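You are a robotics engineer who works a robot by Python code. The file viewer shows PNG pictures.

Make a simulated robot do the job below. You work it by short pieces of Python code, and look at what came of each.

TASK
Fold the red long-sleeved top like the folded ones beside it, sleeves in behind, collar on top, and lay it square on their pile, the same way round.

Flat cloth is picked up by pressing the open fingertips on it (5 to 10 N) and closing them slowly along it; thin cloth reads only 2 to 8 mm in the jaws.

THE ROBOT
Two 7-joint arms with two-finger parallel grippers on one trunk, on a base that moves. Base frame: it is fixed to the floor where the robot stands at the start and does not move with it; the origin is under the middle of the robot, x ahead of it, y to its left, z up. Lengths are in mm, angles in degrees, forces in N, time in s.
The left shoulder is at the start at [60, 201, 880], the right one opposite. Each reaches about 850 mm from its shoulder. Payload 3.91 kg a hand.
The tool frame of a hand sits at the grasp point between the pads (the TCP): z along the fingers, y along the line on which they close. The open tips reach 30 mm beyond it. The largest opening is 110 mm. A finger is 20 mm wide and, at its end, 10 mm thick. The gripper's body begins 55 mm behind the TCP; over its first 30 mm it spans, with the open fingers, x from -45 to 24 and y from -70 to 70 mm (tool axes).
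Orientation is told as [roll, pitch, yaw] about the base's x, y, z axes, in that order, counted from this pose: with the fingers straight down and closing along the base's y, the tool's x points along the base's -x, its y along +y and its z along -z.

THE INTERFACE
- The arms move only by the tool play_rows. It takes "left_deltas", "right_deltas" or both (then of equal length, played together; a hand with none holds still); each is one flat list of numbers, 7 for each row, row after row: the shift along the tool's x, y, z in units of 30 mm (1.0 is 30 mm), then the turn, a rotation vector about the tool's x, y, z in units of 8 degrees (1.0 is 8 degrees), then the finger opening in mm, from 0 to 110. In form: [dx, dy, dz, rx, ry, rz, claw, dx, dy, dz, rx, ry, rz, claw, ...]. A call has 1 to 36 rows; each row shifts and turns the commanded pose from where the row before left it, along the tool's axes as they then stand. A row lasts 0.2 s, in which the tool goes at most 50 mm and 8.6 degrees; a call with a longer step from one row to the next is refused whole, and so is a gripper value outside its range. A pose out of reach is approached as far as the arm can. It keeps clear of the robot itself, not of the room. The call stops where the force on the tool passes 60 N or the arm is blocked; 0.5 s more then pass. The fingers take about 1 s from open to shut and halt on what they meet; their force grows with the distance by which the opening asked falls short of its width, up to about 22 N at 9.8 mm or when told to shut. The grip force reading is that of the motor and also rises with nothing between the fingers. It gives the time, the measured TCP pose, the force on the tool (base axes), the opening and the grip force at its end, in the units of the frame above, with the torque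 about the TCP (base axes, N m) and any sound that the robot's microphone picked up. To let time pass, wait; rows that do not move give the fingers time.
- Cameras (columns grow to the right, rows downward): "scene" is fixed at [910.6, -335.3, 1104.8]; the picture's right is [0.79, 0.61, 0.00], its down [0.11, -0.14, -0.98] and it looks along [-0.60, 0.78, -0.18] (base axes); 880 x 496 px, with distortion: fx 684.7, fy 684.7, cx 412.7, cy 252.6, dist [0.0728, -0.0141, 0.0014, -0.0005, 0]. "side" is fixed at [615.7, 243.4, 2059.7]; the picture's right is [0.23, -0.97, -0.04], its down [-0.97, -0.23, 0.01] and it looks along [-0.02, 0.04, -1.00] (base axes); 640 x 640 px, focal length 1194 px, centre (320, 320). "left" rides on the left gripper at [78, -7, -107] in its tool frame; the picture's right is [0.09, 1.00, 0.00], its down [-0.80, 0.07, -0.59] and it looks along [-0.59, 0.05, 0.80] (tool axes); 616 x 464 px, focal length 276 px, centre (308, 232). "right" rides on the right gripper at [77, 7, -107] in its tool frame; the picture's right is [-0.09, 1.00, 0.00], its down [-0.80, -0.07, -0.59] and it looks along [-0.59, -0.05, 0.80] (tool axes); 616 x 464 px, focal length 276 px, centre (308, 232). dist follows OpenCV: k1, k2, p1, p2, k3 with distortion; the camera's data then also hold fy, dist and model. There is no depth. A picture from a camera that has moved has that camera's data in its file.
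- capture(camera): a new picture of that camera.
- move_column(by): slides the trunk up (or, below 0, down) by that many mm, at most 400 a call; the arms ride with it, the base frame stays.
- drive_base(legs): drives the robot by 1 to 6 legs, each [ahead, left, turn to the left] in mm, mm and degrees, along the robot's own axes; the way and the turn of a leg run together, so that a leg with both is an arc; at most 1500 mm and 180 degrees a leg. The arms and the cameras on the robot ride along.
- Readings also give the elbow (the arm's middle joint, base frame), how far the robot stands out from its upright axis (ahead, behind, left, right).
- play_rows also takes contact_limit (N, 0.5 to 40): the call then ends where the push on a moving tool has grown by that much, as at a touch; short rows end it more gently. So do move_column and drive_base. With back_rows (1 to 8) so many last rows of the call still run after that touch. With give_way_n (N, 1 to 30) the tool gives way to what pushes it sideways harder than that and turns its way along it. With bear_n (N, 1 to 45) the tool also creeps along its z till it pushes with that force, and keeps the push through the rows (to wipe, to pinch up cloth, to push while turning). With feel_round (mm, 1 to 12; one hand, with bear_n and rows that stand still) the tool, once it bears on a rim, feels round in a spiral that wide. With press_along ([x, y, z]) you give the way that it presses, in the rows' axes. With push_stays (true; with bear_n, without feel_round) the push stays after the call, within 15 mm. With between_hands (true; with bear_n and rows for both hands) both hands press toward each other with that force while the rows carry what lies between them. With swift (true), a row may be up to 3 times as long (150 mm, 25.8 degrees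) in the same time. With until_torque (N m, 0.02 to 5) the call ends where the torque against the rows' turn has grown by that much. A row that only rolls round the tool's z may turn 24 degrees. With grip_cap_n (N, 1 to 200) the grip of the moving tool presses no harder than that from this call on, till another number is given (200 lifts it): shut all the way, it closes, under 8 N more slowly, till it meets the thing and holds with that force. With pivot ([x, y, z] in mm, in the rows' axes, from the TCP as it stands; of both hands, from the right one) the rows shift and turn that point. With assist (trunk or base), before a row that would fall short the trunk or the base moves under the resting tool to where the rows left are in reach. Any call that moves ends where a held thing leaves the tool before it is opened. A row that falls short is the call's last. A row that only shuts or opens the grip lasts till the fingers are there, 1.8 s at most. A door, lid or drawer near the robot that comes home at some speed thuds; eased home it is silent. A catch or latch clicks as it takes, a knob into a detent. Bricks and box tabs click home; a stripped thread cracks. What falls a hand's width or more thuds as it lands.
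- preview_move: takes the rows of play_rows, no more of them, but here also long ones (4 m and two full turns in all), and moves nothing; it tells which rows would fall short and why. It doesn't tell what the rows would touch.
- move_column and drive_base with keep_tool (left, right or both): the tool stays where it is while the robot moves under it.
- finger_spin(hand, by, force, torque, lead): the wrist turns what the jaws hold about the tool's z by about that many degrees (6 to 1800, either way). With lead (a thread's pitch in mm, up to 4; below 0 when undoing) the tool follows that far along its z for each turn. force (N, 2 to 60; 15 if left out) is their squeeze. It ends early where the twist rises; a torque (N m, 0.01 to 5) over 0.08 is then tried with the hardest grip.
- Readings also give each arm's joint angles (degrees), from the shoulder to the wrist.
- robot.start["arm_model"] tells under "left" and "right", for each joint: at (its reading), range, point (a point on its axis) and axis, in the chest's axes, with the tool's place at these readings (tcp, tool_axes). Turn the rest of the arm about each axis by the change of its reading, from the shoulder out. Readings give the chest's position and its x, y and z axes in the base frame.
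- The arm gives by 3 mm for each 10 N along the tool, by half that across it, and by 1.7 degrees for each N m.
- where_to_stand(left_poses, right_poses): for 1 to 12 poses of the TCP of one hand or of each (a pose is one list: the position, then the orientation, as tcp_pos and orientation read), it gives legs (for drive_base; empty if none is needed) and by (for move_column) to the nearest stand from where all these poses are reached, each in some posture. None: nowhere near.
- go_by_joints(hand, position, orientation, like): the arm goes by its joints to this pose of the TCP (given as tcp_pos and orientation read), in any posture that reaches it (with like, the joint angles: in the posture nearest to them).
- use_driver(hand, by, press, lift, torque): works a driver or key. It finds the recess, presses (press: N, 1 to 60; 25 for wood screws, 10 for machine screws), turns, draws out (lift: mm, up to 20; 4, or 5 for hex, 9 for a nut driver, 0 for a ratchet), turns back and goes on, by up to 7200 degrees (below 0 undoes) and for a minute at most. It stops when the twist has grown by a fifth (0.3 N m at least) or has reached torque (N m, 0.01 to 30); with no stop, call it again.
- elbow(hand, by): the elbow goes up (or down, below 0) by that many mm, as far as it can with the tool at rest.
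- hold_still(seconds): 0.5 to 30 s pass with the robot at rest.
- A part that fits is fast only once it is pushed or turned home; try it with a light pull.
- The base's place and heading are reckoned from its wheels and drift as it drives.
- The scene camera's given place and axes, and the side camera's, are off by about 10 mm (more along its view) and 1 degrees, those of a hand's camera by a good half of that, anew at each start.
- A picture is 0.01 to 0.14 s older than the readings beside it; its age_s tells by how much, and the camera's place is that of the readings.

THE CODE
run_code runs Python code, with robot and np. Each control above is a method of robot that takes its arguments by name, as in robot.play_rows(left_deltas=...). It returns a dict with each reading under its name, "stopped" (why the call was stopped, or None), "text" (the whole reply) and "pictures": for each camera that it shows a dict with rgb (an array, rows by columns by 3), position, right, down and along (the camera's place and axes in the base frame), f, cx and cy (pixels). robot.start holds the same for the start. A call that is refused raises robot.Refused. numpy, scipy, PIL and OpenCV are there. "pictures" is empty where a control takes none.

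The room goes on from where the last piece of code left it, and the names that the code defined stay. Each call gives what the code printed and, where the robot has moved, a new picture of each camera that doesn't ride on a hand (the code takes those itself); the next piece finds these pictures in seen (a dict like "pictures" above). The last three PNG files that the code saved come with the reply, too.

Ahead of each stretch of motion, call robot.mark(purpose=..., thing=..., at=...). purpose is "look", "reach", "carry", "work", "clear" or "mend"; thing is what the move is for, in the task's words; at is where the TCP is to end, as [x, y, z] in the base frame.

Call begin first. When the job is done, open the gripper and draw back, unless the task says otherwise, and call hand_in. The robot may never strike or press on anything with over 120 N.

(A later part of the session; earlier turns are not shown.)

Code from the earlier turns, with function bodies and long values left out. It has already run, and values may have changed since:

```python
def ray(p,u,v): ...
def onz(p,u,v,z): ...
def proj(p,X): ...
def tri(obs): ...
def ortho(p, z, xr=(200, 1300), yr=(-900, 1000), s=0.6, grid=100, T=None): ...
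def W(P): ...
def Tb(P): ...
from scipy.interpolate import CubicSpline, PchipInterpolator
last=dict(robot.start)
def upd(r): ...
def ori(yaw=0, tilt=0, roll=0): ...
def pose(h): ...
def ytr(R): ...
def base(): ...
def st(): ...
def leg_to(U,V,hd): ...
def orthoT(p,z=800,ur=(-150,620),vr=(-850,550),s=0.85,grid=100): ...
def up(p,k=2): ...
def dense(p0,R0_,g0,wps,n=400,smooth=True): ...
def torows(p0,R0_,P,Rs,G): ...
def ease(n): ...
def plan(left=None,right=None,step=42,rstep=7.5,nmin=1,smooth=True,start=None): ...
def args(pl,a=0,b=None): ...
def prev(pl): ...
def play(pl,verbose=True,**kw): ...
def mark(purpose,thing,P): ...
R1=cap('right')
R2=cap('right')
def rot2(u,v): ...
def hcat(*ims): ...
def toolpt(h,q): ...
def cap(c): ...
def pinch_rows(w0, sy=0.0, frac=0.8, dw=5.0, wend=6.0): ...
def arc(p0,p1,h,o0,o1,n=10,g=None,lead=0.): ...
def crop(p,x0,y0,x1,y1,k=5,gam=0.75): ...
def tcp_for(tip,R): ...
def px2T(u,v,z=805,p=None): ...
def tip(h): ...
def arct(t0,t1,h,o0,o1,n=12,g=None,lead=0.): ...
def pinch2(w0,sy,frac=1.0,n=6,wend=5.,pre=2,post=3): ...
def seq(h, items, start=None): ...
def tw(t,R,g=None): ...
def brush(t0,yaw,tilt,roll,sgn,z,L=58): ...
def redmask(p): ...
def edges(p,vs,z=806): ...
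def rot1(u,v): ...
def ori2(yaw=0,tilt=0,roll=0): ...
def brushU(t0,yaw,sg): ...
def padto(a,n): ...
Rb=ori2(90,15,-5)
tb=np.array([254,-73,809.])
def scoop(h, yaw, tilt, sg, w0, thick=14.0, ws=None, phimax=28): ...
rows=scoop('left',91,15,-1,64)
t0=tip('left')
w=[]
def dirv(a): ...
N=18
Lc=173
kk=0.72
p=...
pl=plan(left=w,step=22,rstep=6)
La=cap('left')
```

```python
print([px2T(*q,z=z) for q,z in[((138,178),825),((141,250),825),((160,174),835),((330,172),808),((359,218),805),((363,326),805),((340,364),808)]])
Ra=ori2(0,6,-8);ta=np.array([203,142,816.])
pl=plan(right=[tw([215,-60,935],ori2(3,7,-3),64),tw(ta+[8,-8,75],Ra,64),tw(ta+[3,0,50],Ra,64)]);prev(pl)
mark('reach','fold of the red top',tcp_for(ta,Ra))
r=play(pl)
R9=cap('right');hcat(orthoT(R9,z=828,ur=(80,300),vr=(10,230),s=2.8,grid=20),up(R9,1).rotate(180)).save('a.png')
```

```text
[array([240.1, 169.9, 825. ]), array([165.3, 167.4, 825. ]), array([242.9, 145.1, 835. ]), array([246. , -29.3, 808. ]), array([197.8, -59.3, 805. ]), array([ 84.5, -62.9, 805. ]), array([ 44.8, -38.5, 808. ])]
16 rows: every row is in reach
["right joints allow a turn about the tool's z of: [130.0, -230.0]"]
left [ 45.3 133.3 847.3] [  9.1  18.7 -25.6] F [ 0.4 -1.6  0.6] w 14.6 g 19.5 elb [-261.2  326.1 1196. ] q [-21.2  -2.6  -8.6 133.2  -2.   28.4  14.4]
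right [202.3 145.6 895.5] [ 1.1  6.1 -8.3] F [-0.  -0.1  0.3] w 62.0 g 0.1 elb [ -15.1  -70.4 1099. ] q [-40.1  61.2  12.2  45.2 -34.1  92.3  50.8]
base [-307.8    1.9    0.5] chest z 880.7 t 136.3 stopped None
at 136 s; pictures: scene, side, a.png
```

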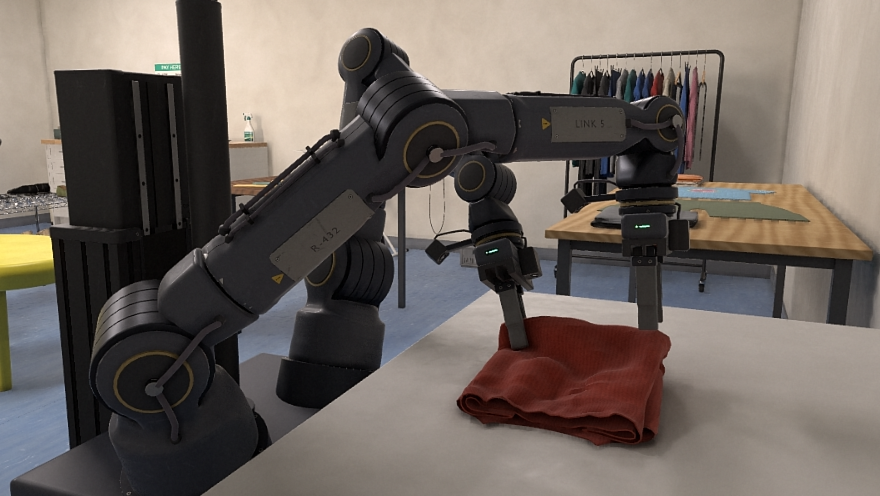

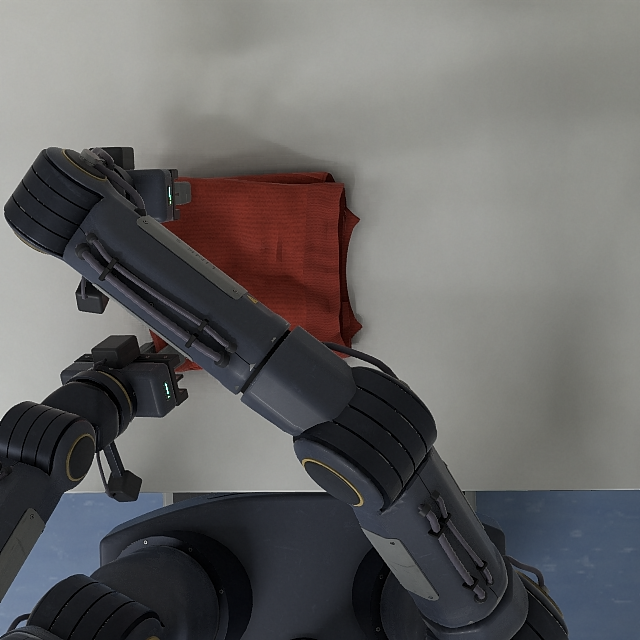

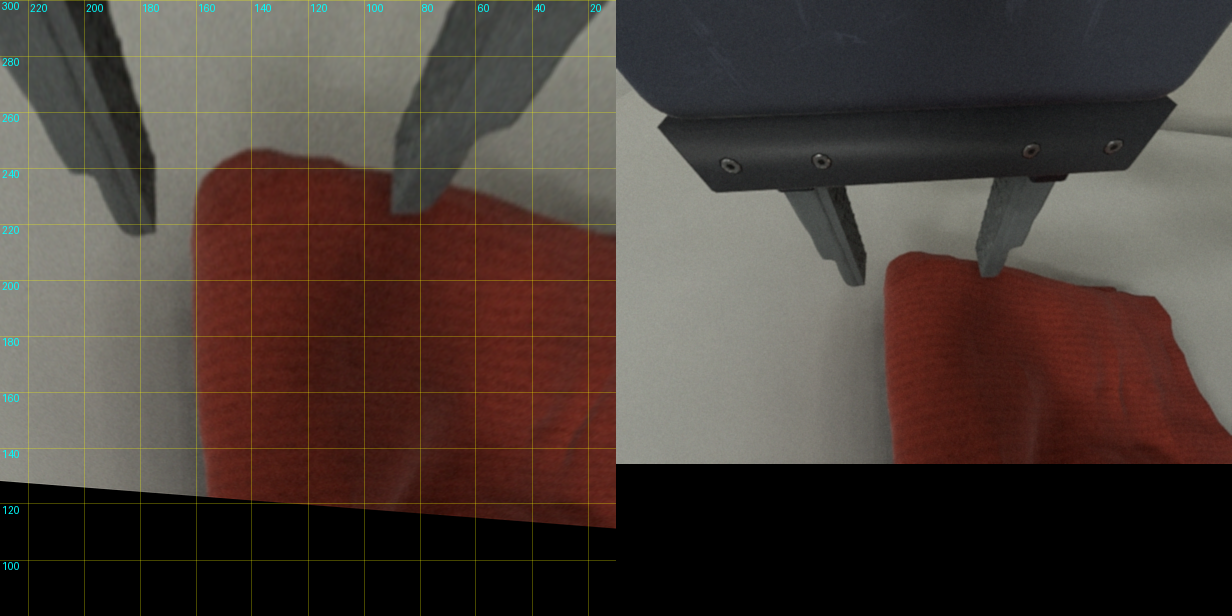

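```python
ta=np.array([202,143,816.])
r=play(plan(right=[tw(ta+[0,0,25],Ra,64),tw(ta+[0,0,6],Ra,64)],step=14),verbose=False)
r=play(plan(right=[tw(ta+[0,0,-9],Ra,64)],step=5),contact_limit=4,verbose=False)
print(tip('right'),last['right_force'],last['right_grip_width'])
Rb4=cap('right')
p,R=pose('right');I=p+R.apply([0,-32,30]);print(I)
assert 808<I[2]<824
rows=scoop('right',0,6,-1,64,thick=I[2]-803.5)
r=play({'right':rows},bear_n=7);print(tip('left'),tip('right'))
R9=cap('right');hcat(up(Rb4,1).rotate(180),up(R9,1).rotate(180)).save('a.png')
```

```text
["right joints allow a turn about the tool's z of: [130.0, -230.0]"]
STOPPED stopped in row 3 (right hand): the force on the tool changed by as much as was asked; the commanded pose now lies on the row's line, as far along as the tool got
["right joints allow a turn about the tool's z of: [150.0, -230.0]", "stopped in row 3 (right hand): the force on the tool changed by as much as was asked; the commanded pose now lies on the row's line, as far along as the tool got"]
[202.  143.2 811.4] [0.1, -0.2, 3.6] 62.0
[202.2 111.5 815.9]
["right joints allow a turn about the tool's z of: [130.0, -230.0]"]
left [ 45.3 133.4 847.3] [  9.1  18.7 -25.6] F [ 1.1 -1.6  0.4] w 14.6 g 17.9 elb [-261.2  326.1 1196. ] q [-21.2  -2.5  -8.6 133.2  -2.   28.4  14.4]
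right [198.7 129.5 837.9] [  2.6   5.3 -27.8] F [-0.7  1.8  5.5] w 14.3 g 21.5 elb [ -14.4  -21.2 1060. ] q [-44.5  71.2   4.6  41.7 -40.  100.5  50.2]
base [-307.8    1.9    0.5] chest z 880.7 t 142.5 stopped None
[ 55.9 121.9 821.7] [201.8 115.7 811.5]
at 143 s; pictures: scene, side, a.png
```

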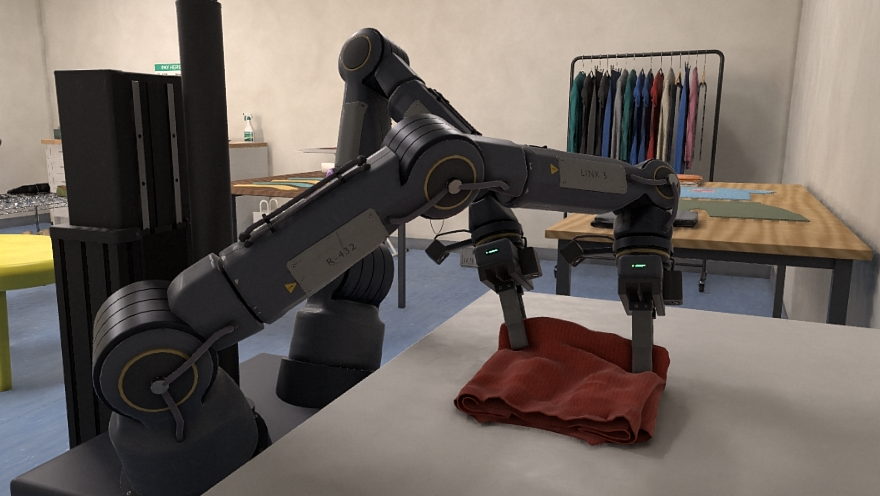

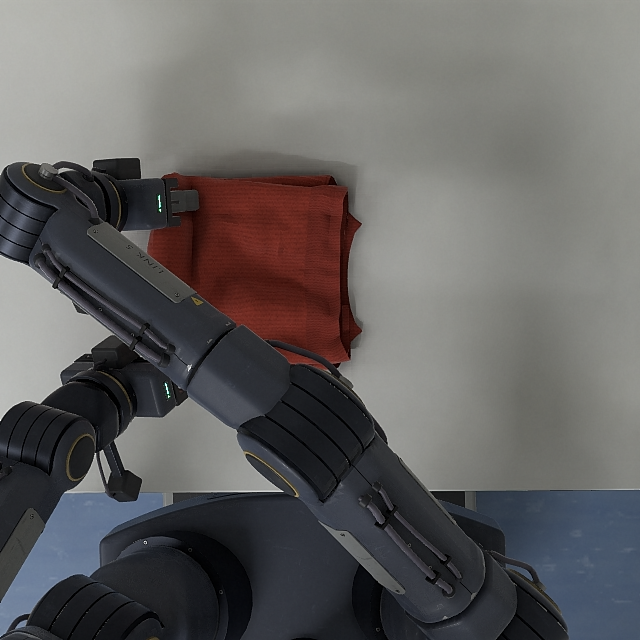

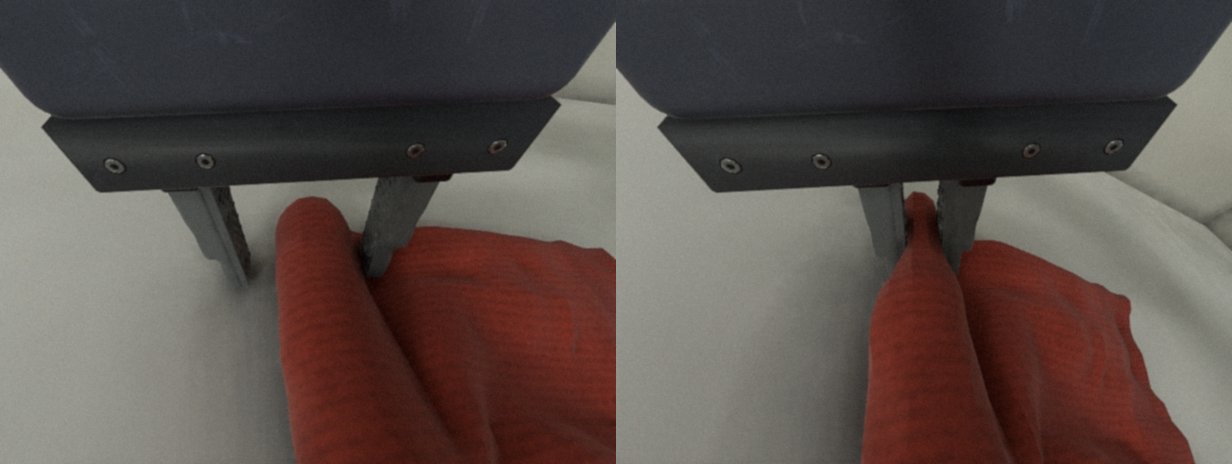

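```python
SP=146.
def pair(M,psi,roll,tl=22,tr=7,skew=7.,g=None):
    d=dirv(psi);M=np.array(M,float);RLh=ori2(psi,tl,roll);RRh=ori2(psi,tr,roll)
    return tw(M-d*SP/2+[0,0,skew/2],RLh,g),tw(M+d*SP/2-[0,0,skew/2],RRh,g)
def pairplan(keys,step=28,rstep=6,sub=4):
    K=np.array(keys,float);s=np.r_[0,np.cumsum(np.maximum(np.linalg.norm(np.diff(K[:,:3],axis=0),axis=1),3*np.abs(np.diff(K[:,3:5],axis=0)).max(1)))]
    f=PchipInterpolator(s,K);ts=np.linspace(0,s[-1],sub*(len(K)-1)+1)[1:]
    ws=[pair(k[:3],k[3],k[4],k[5],k[6],k[7]) for k in f(ts)]
    return plan(left=[w[0] for w in ws],right=[w[1] for w in ws],step=step,rstep=rstep),ws
keys=[[128.9,118.8,816.6,-2.4,-26,21,6,10],[129,100,868,-2,-22,21,6,9],[130,50,950,-1,-10,22,6,7],[134,-10,1030,-5,2,22,6,7],[145,-100,1062,-45,18,22,7,7],[160,-200,1065,-90,35,23,8,7]]
pl,ws=pairplan(keys,step=30);prev(pl)
mark('carry','folded red top',ws[-1][1][0])
r=play(pl);print(tip('left'),tip('right'))
L9=cap('left');R9=cap('right');hcat(up(L9,1).rotate(180),up(R9,1).rotate(180)).save('a.png')
```

```text
28 rows: every row is in reach
["left joints allow a turn about the tool's z of: [150.0, -220.0]", "right joints allow a turn about the tool's z of: [60.0, -280.0]"]
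left [ 144.3 -117.5 1090.1] [-103.4   18.5   37.5] F [ 0.4 -1.2 -0.3] w 13.9 g 16.9 elb [-112.9  233.4 1191. ] q [-31.7  27.6  31.9  74.1 -42.2  63.  -32.5]
right [ 143.  -269.1 1083.4] [-94.1   6.8  35.1] F [-0.2 -0.4  0.3] w 13.3 g 18.7 elb [-271. -322. 1193.] q [-17.2  -5.7   0.2  90.7 -37.1  69.3 109. ]
base [-307.8    1.9    0.5] chest z 880.7 t 153.5 stopped None
[ 160.3 -129.1 1067.5] [ 160.  -273.3 1059. ]
at 154 s; pictures: scene, side, a.png
```

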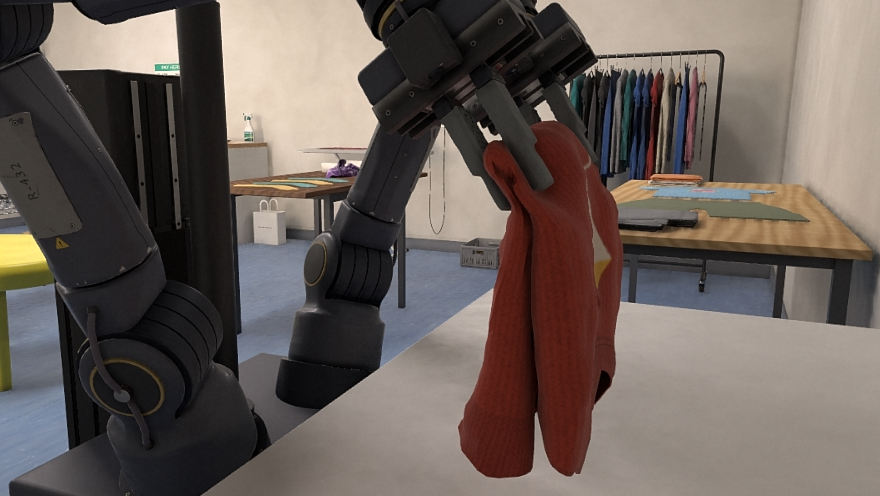

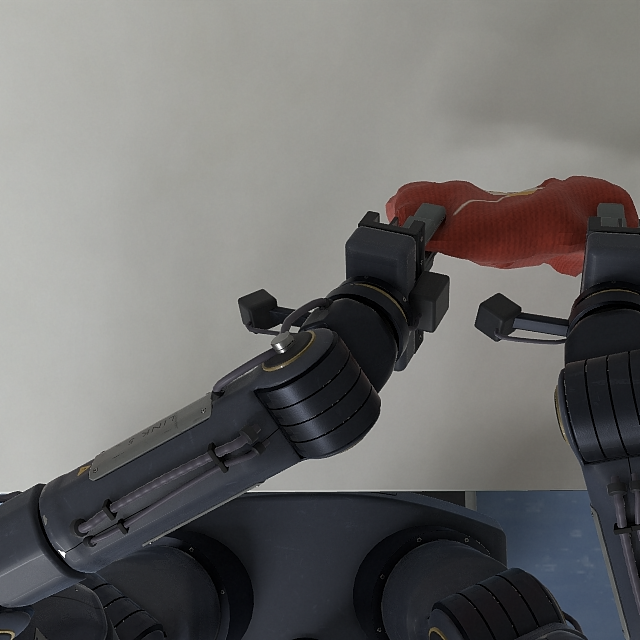

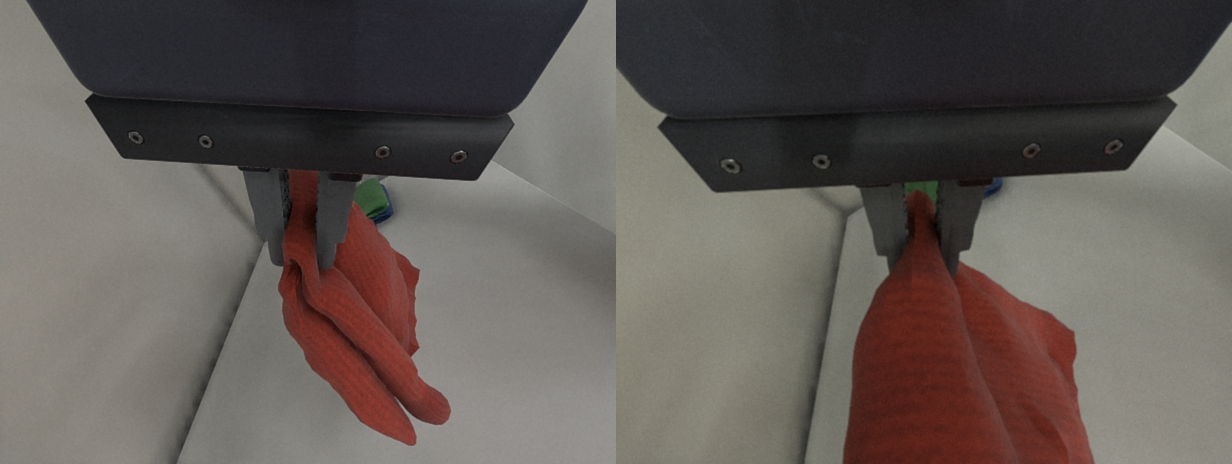

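```python
Lpre,Rpre=L9,R9
leg=leg_to(-315,-355,0);print(leg)
mark('carry','folded red top',pose('right')[0]+[-9,-357,0])
r=upd(robot.drive_base(legs=[leg]));st();print(tip('left'),tip('right'),last['stands out'])
L9=cap('left');R9=cap('right');up(L9).rotate(180).save('a.png');up(R9).rotate(180).save('b.png')
```

```text
[-8.738878323351736, -356.82228091807923, -0.5]
left [ 140.9 -467.7 1090. ] [-103.7   18.5   37.5] F [ 0.4 -1.2 -0.1] w 13.9 g 16.9 elb [-113.8 -116.4 1191. ] q [-31.7  27.6  31.9  74.1 -42.2  63.  -32.5]
right [ 138.8 -619.4 1083.2] [-94.7   6.6  35.4] F [-0.2 -0.4  0.4] w 13.3 g 19.4 elb [-275.5 -669.8 1193. ] q [-17.1  -5.9   0.3  91.  -37.3  69.  109.5]
base [-304.7 -343.4    0.5] chest z 880.7 t 156.8 stopped None
[ 156.9 -479.3 1067.4] [ 155.8 -623.6 1058.9] [480.0, 290.0, 300.0, 400.0]
at 157 s; pictures: scene, side, a.png, b.png
```

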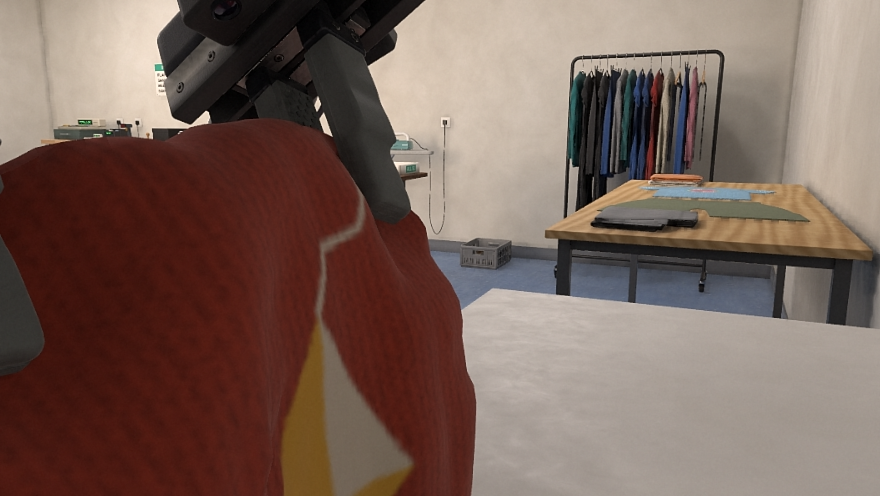

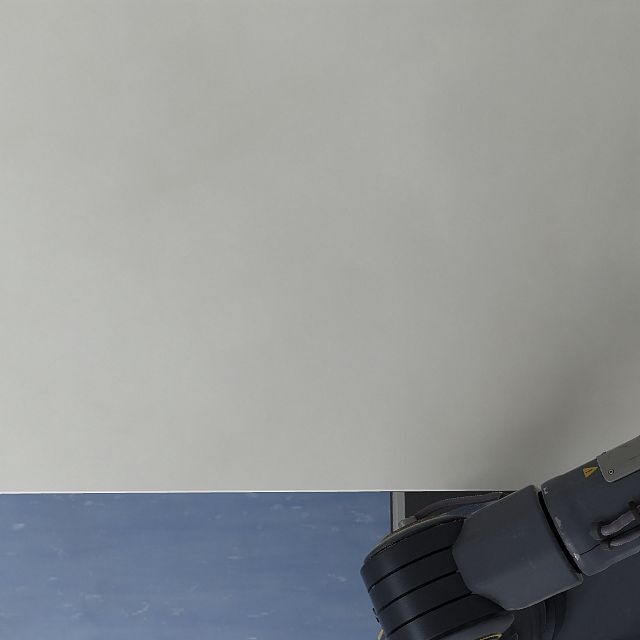

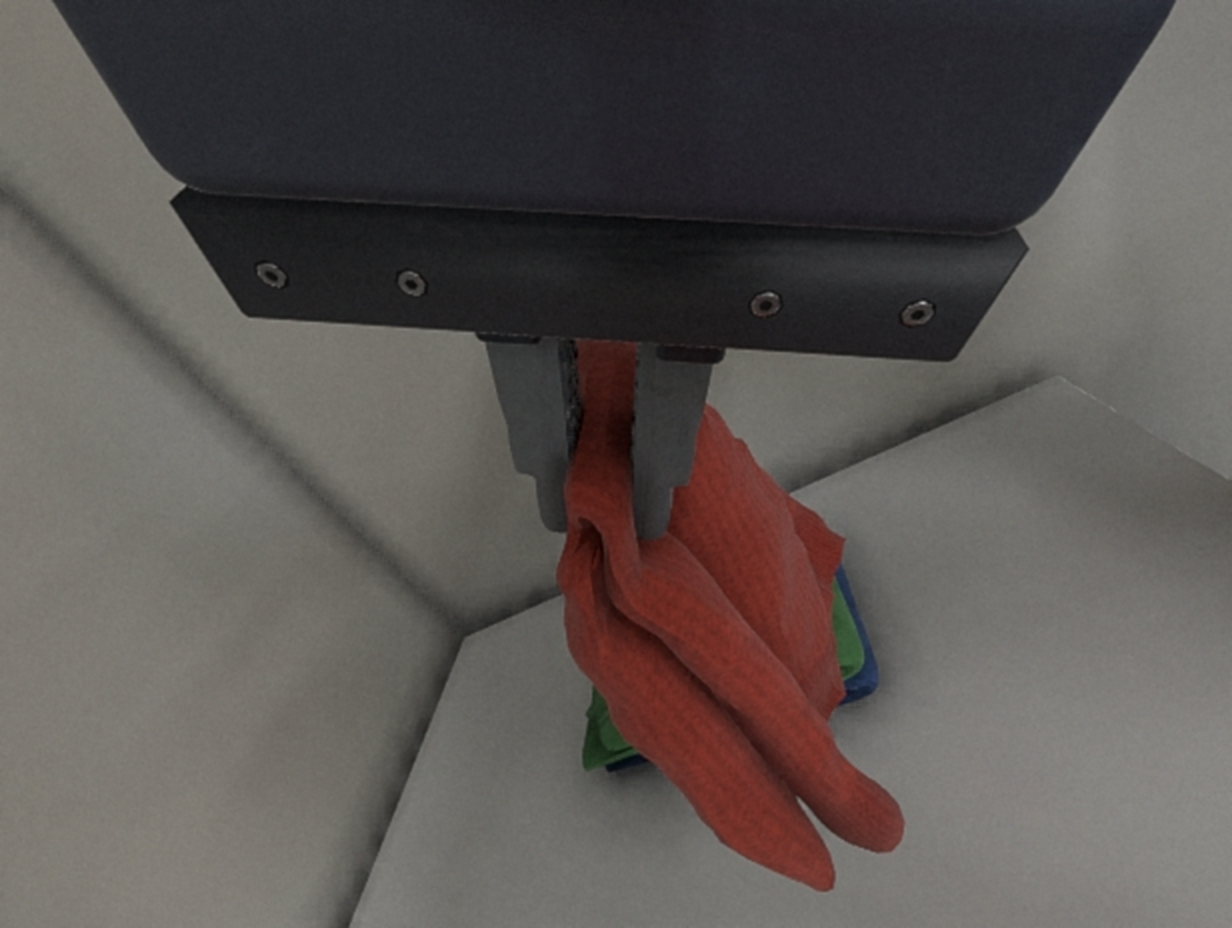

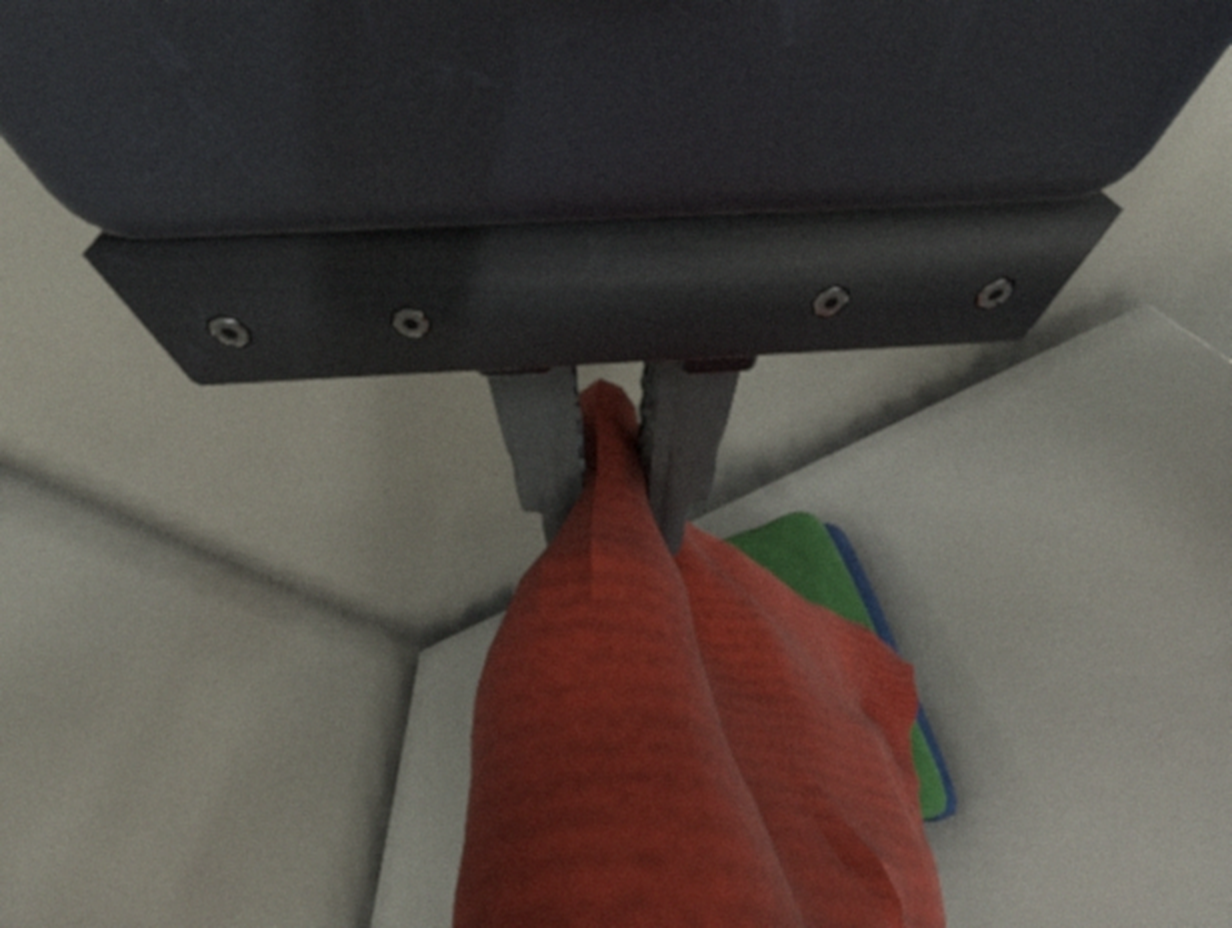

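```python
print(r['text'])
def T2(P,u,v,z): return Tb(onz(P,*rot2(u,v),z))
print('table far-right corner',T2(L9,464,637,800),T2(R9,419,652,800),' earlier',T2(R2,427,440,800))
print('table near-right corner',T2(L9,1060,377,800),T2(R9,1152,306,800))
print('right edge',T2(L9,790,492,800),T2(R9,700,515,800),T2(R2,1230,660,800))
print('green hem far-left',Tb(tri([(L9,*rot2(585,768)),(R2,*rot2(415,676))])[0]),tri([(L9,*rot2(585,768)),(R2,*rot2(415,676))])[1])
print('green near-left',Tb(tri([(L9,*rot2(858,672)),(R9,*rot2(943,817))])[0]))
a=orthoT(L9,z=835,ur=(50,450),vr=(-880,-480),s=1.6,grid=50);b=orthoT(R9,z=835,ur=(50,450),vr=(-880,-480),s=1.6,grid=50);hcat(a,b).save('a.png')
hcat(crop(Lpre,190,220,290,320,6).rotate(180),crop(L9,160,60,340,200,4).rotate(180)).save('b.png')
```

```text
time: 156.8
left_tcp_pos: [740.7, -135.0, 1090.0]
left_orientation: [37.5, -18.5, -90.0]
left_force: [0.7, -1.1, -0.1]
left_moment: [0.08, 0.18, 0.18]
left_grip_width: 13.9
left_grip_force: 16.9
left_joint angles: [-31.7, 27.6, 31.9, 74.1, -42.2, 63.0, -32.5]
left_elbow: [410.0, 146.0, 1191.0]
right_tcp_pos: [774.5, -282.9, 1083.2]
right_orientation: [35.4, -6.6, -81.0]
right_force: [-0.1, -0.4, 0.4]
right_moment: [-0.02, 0.1, 0.14]
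right_grip_width: 13.3
right_grip_force: 19.4
right_joint angles: [-17.1, -5.9, 0.3, 91.0, -37.3, 69.0, 109.5]
right_elbow: [384.0, -430.0, 1193.0]
trunk travel left (down, up): [-325.0, 265.0]
robot x, y, heading: [278.3, -119.8, 14.2]
stands out: [480.0, 290.0, 300.0, 400.0]
chest position: [279.1, -121.1, 880.7]
chest axes: [[0.9697, 0.2441, -0.0013], [-0.2441, 0.9697, 0.0009], [0.0015, -0.0005, 1.0]]
table far-right corner [ 600.1 -835.1  800. ] [ 593.9 -828.2  800. ]  earlier [ 586.8 -837.5  800. ]
table near-right corner [ -92.7 -825.7  800. ] [-104.6 -818.1  800. ]
right edge [ 151.5 -833.4  800. ] [ 229.1 -827.3  800. ] [ -95.9 -830.7  800. ]
green hem far-left [ 343.  -579.7  831.2] [array([-1.7,  0. ]), array([1.7, 1.2])]
green near-left [ 137.3 -574.5  848.2]
at 157 s; pictures: a.png, b.png
```

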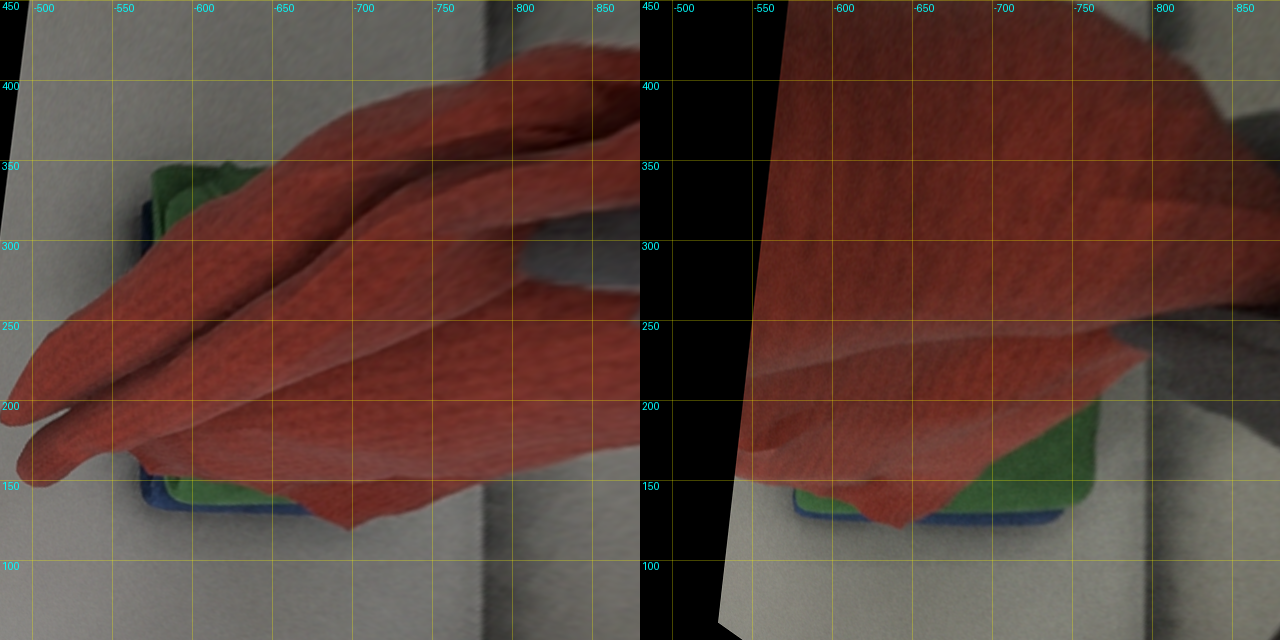

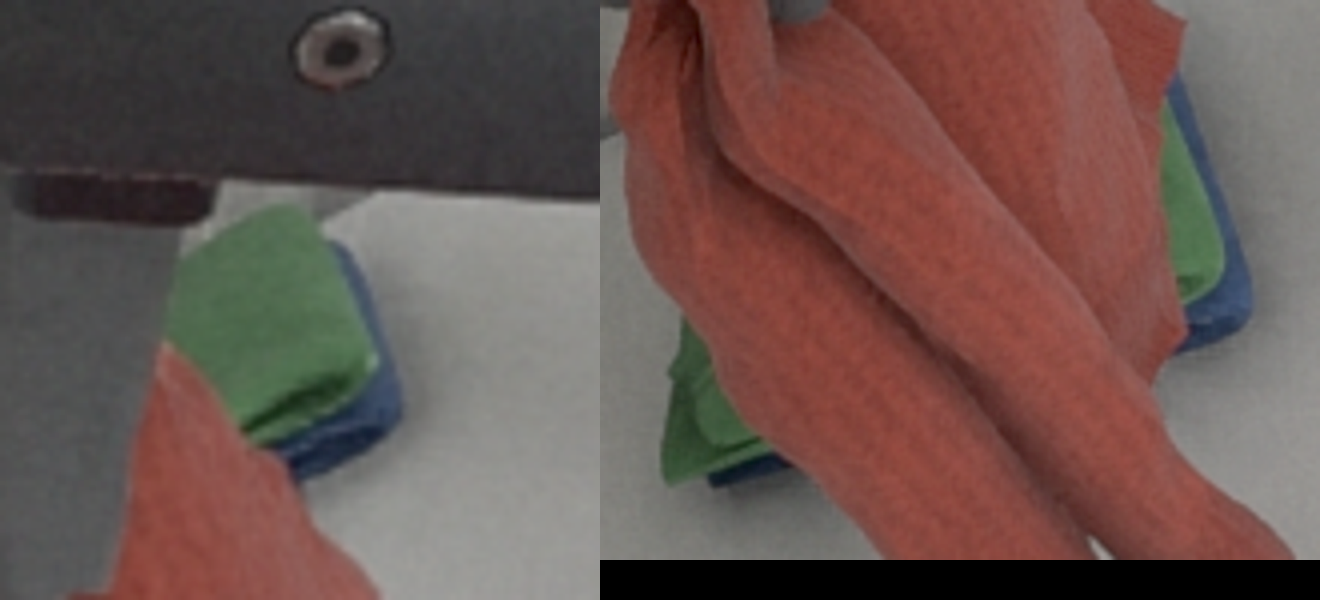

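```python
def T3(obs):
    X,e=tri(obs);return Tb(X),e
print('near-left',T3([(Lpre,227.5,259.2),(L9,185,131.5),(R9,*rot2(943,817)),(R2,*rot2(785,838))]))
print('near-right',T3([(Lpre,290-295/6-.5,320-205/6-.5),(R9,*rot2(808,513)),(R2,*rot2(838,568))]))
print('far-left',T3([(L9,*rot2(585,768)),(R2,*rot2(415,676)),(R1,*rot2(1110,608))]))
print('blue near-left',T3([(Lpre,290-397/6-.5,320-415/6-.5),(L9,340-648/4-.5,200-322/4-.5),(R2,*rot2(775,862))]))
print('collar tip L',T3([(L9,340-70/4-.5,200-375/4-.5),(R2,*rot2(462,618)),(R1,*rot2(1150,598))]))
for z in(835,845): print(z,'R2 corners',[T2(R2,u,v,z)[:2] for u,v in[(415,676),(585,503),(720,530),(838,568),(785,838),(600,765)]])
print('hang: collar/hem lowest pts');
print(T3([(L9,*rot2(845,540)),(R9,*rot2(688,523))]),T3([(L9,*rot2(845,697)),(R9,*rot2(913,665))]))
```

```text
near-left (array([ 133.8, -577.3,  847.7]), [array([0.3, 1.3]), array([-3.8, -0.7]), array([1.2, 3.5]), array([ 6.6, -1.4])])
near-right (array([ 137.6, -751. ,  848.5]), [array([-0.9,  1.1]), array([1.4, 0.9]), array([ 2.6, -2. ])])
far-left (array([ 339.7, -579.2,  831.6]), [array([-3.3,  0.4]), array([0.1, 0. ]), array([2.2, 2.4])])
blue near-left (array([ 135.3, -584. ,  816.7]), [array([-0.3,  0.5]), array([-2.8,  0.7]), array([5.2, 1.9])])
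collar tip L (array([ 343.8, -624.1,  832.1]), [array([-3.4,  1.6]), array([ 0.6, -0.8]), array([3. , 2.5])])
835 R2 corners [array([ 337.1, -577.6]), array([ 333.2, -765.6]), array([ 221.7, -778.3]), array([ 135.5, -772.4]), array([ 129.1, -587.2]), array([ 216.6, -579.5])]
845 R2 corners [array([ 329.3, -572.9]), array([ 325.6, -753.9]), array([ 218.4, -766.1]), array([ 135.4, -760.4]), array([ 129.2, -582.1]), array([ 213.4, -574.8])]
hang: collar/hem lowest pts
(array([ 143. , -658. ,  931.7]), [array([38.7, 25.3]), array([-52.2, -31.3])]) (array([ 158.3, -690. ,  681.7]), [array([-12.9,   7.5]), array([14.2, -9.3])])
at 157 s; pictures: none, as the robot has not moved
```

```python
SP=145.
def pair(M,psi,roll,tl=22,tr=7,beta=0.,g=None,skew=8.):
    d=dirv(psi);M=np.array(M,float);RLh=ori2(psi,tl,roll);RRh=ori2(psi,tr,roll)
    o=skew/2*np.array([-np.sin(np.radians(beta)),0,np.cos(np.radians(beta))])
    return tw(M-d*SP/2+o,RLh,g),tw(M+d*SP/2-o,RRh,g)
M0=(tip('left')+tip('right'))/2
k1=[[*M0,-90.4,35,23,8,0],[240,-630,1066,-90,46,23,8,0],[345,-669,1050,-90,58,24,9,0],[376,-671,1022,-90,61,24,9,0],[378,-671,1000,-90,61,24,9,0]]
k2=[[378,-671,1000,-90,61,24,9,0],[340,-671,986,-90,61,24,9,15],[288,-671,962,-90,62,24,9,35],[238,-671,927,-90,63,24,9,55],[202,-671,896,-90,65,24,9,75],[176,-671,880,-90,66,24,9,88]]
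pl,ws=pairplan(k1,step=28);prev(pl)
allw=[pair(k[:3],*k[3:]) for k in k1[1:]+k2[1:]+[[90,-671,880,-90,68,24,9,88]]]
prev(plan(left=[w[0] for w in allw],right=[w[1] for w in allw],step=35))
```

```text
12 rows: every row is in reach
22 rows: every row is in reach
at 161 s; pictures: scene, side
```

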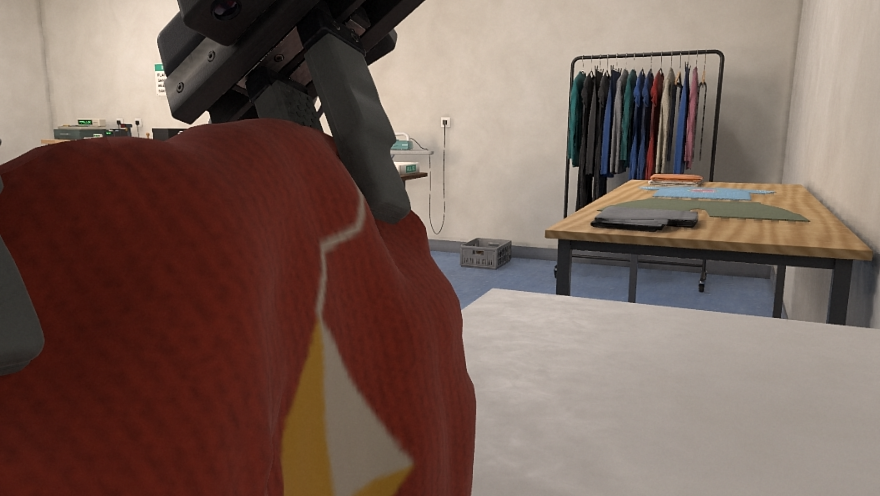

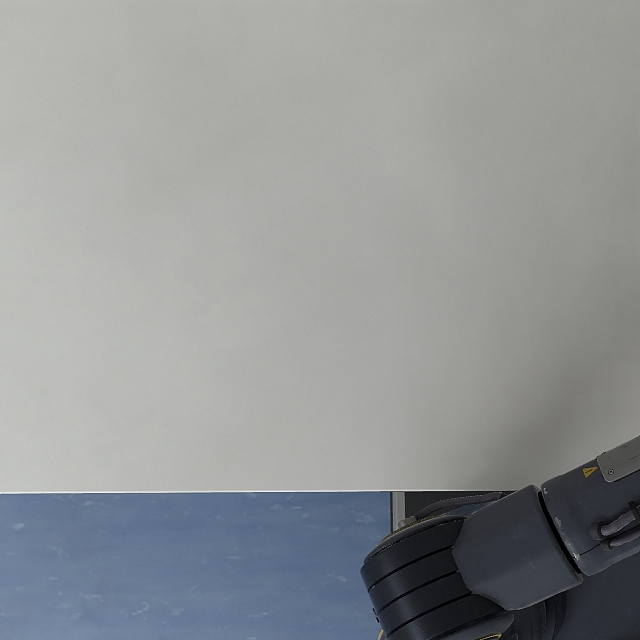

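```python
mark('carry','folded red top',ws[-1][1][0])
r=play(pl,contact_limit=None) if False else play(pl)
print(tip('left'),tip('right'),last['stands out'])
L9=cap('left');R9=cap('right');up(L9).rotate(180).save('a.png');up(R9).rotate(180).save('b.png')
```

```text
["left joints allow a turn about the tool's z of: [130.0, -220.0]", "right joints allow a turn about the tool's z of: [140.0, -290.0]"]
left [ 354.1 -586.3 1016.7] [-111.    11.6   63. ] F [ 1.4 -1.6  0.4] w 13.9 g 16.7 elb [ -10.3 -262.  1091. ] q [-38.3  62.5  17.3  41.1 -64.5  37.4 -36. ]
right [ 352.  -739.3 1010.4] [-97.7   4.3  61.1] F [-0.4 -0.3  0.6] w 13.3 g 18.6 elb [-127.9 -655.4 1179. ] q [  1.2  19.9 -12.5  78.8 -17.5  16.2  87. ]
base [-304.6 -343.5    0.5] chest z 880.7 t 164.2 stopped None
[ 378.1 -598.4 1003.4] [ 377.9 -743.9  995.9] [690.0, 290.0, 300.0, 440.0]
at 165 s; pictures: scene, side, a.png, b.png
```

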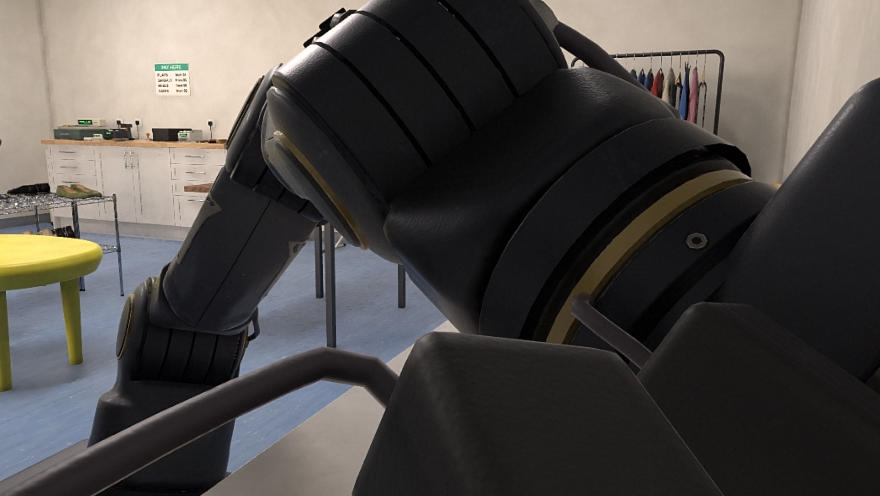

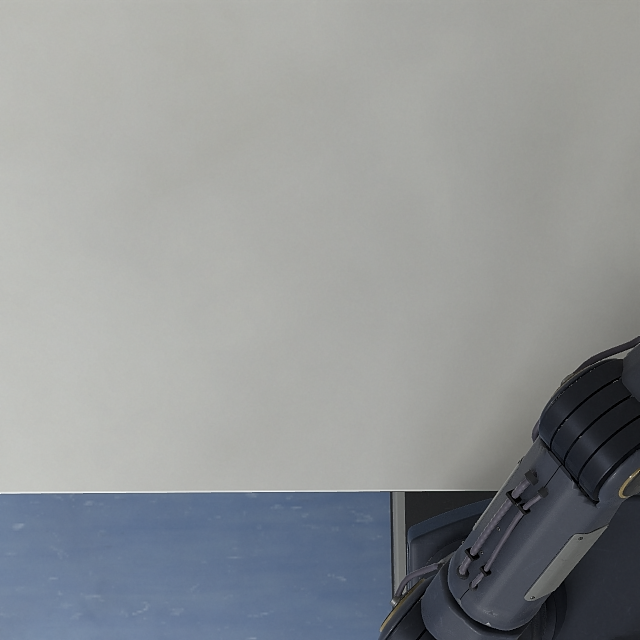

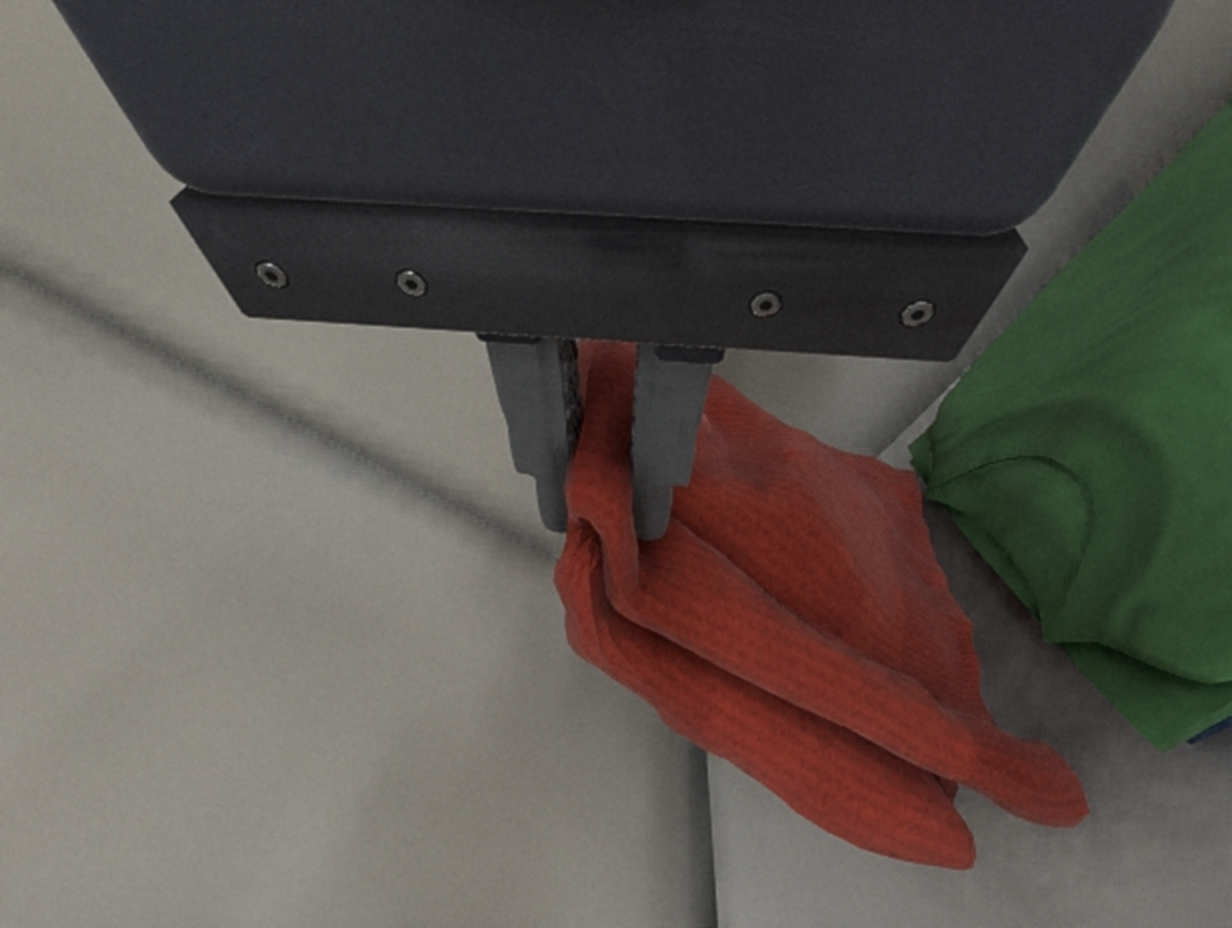

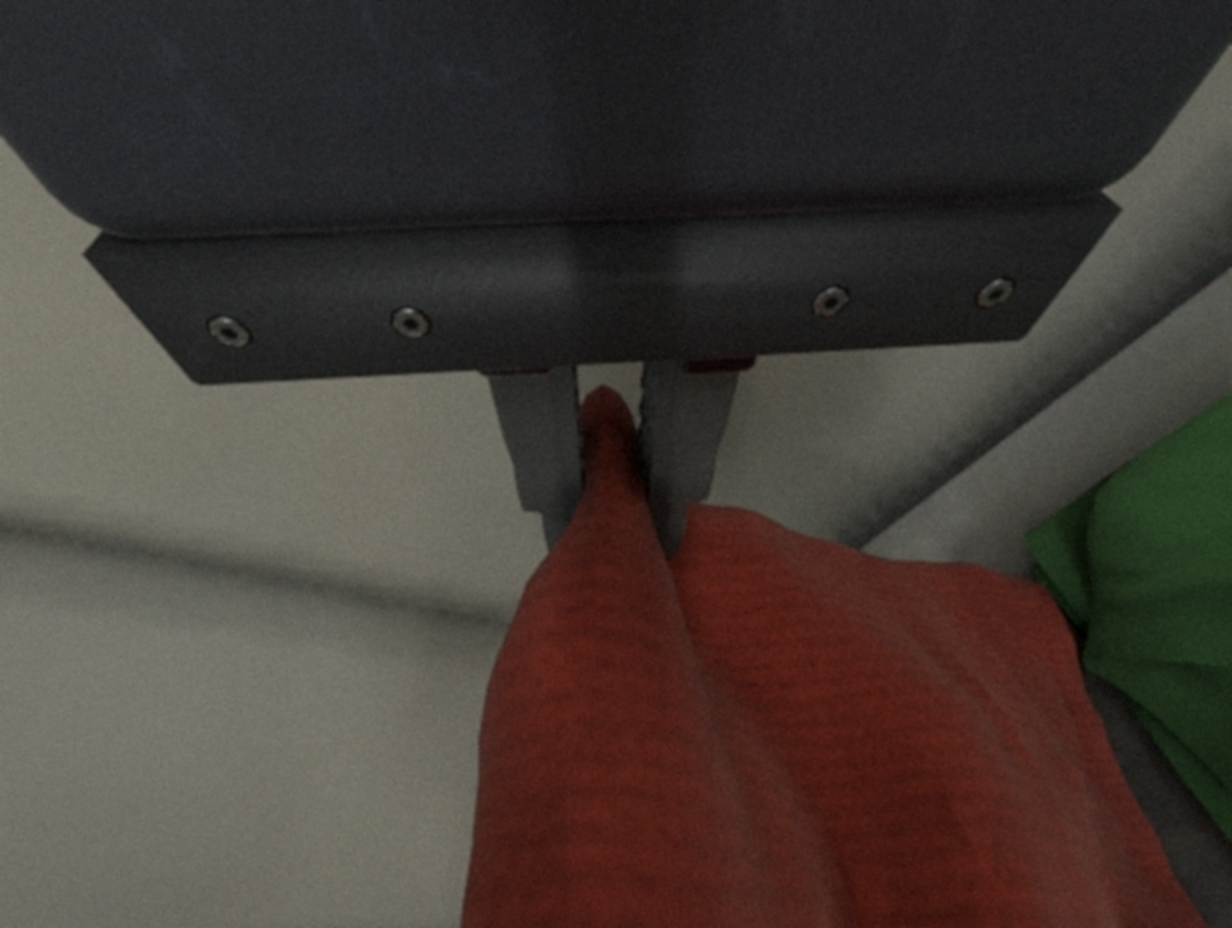

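```python
print('green collar tips',T2(L9,927,496,834),T2(L9,1043,640,834),'hem corners',T2(L9,1165,748,831),T2(L9,909,448,831),T2(R9,1028,535,831))
print('wall edge',T2(R9,880,548,800),T2(R9,1225,275,800))
print('red hem corners',[T2(L9,1088,812,z) for z in(820,835)],[T2(R9,1045,590,z) for z in(820,835)],[T2(L9,915,472,z) for z in(820,835)])
Lh,Rh=L9,R9
k2=[[378,-671,1000,-90,61,24,9,0],[366,-671,988,-90,61,24,9,5],[335,-671,977,-90,61,24,9,15],[286,-671,957,-90,62,24,9,35],[240,-671,925,-90,63,24,9,55],[208,-671,898,-90,64,24,9,75],[186,-671,886,-90,65,24,9,86]]
pl,ws=pairplan(k2,step=16);prev(pl)
mark('carry','folded red top',ws[-1][1][0])
r=play(pl)
print(tip('left'),tip('right'),last['stands out'])
L9=cap('left');R9=cap('right');up(L9).rotate(180).save('a.png');up(R9).rotate(180).save('b.png')
```

```text
green collar tips [ 357.3 -727.   834. ] [ 354.8 -626.7  834. ] hem corners [ 346.8 -581.7  831. ] [ 350.1 -772.8  831. ] [ 342.3 -764.5  831. ]
wall edge [ 416.1 -818.3  800. ] [ 241.1 -823.6  800. ]
red hem corners [array([ 379.9, -581.4,  820. ]), array([ 374.1, -573.7,  835. ])] [array([ 352.8, -748.7,  820. ]), array([ 348. , -742.3,  835. ])] [array([ 358.8, -767.5,  820. ]), array([ 354.5, -747. ,  835. ])]
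17 rows: every row is in reach
["left joints allow a turn about the tool's z of: [200.0, -190.0]", "right joints allow a turn about the tool's z of: [80.0, -260.0]"]
left [ 158.  -585.3  897.7] [-112.4    9.8   67.1] F [ 2.  -1.4  0.7] w 13.9 g 16.2 elb [-110.7 -268.4 1163. ] q [ -57.9   49.1    0.1   95.4 -113.6   37.7   41.8]
right [ 163.3 -738.1  897.5] [-98.3   3.6  65.3] F [ 0.  -0.4  0.6] w 13.0 g 19.1 elb [-244.5 -660.9 1198. ] q [ -3.3  -0.2 -30.9 126.7 -28.  -18.7  88.5]
base [-304.6 -343.5    0.5] chest z 880.4 t 169.5 stopped None
[ 182.8 -597.6  886.2] [ 190.2 -742.8  885. ] [500.0, 290.0, 300.0, 430.0]
at 170 s; pictures: scene, side, a.png, b.png
```

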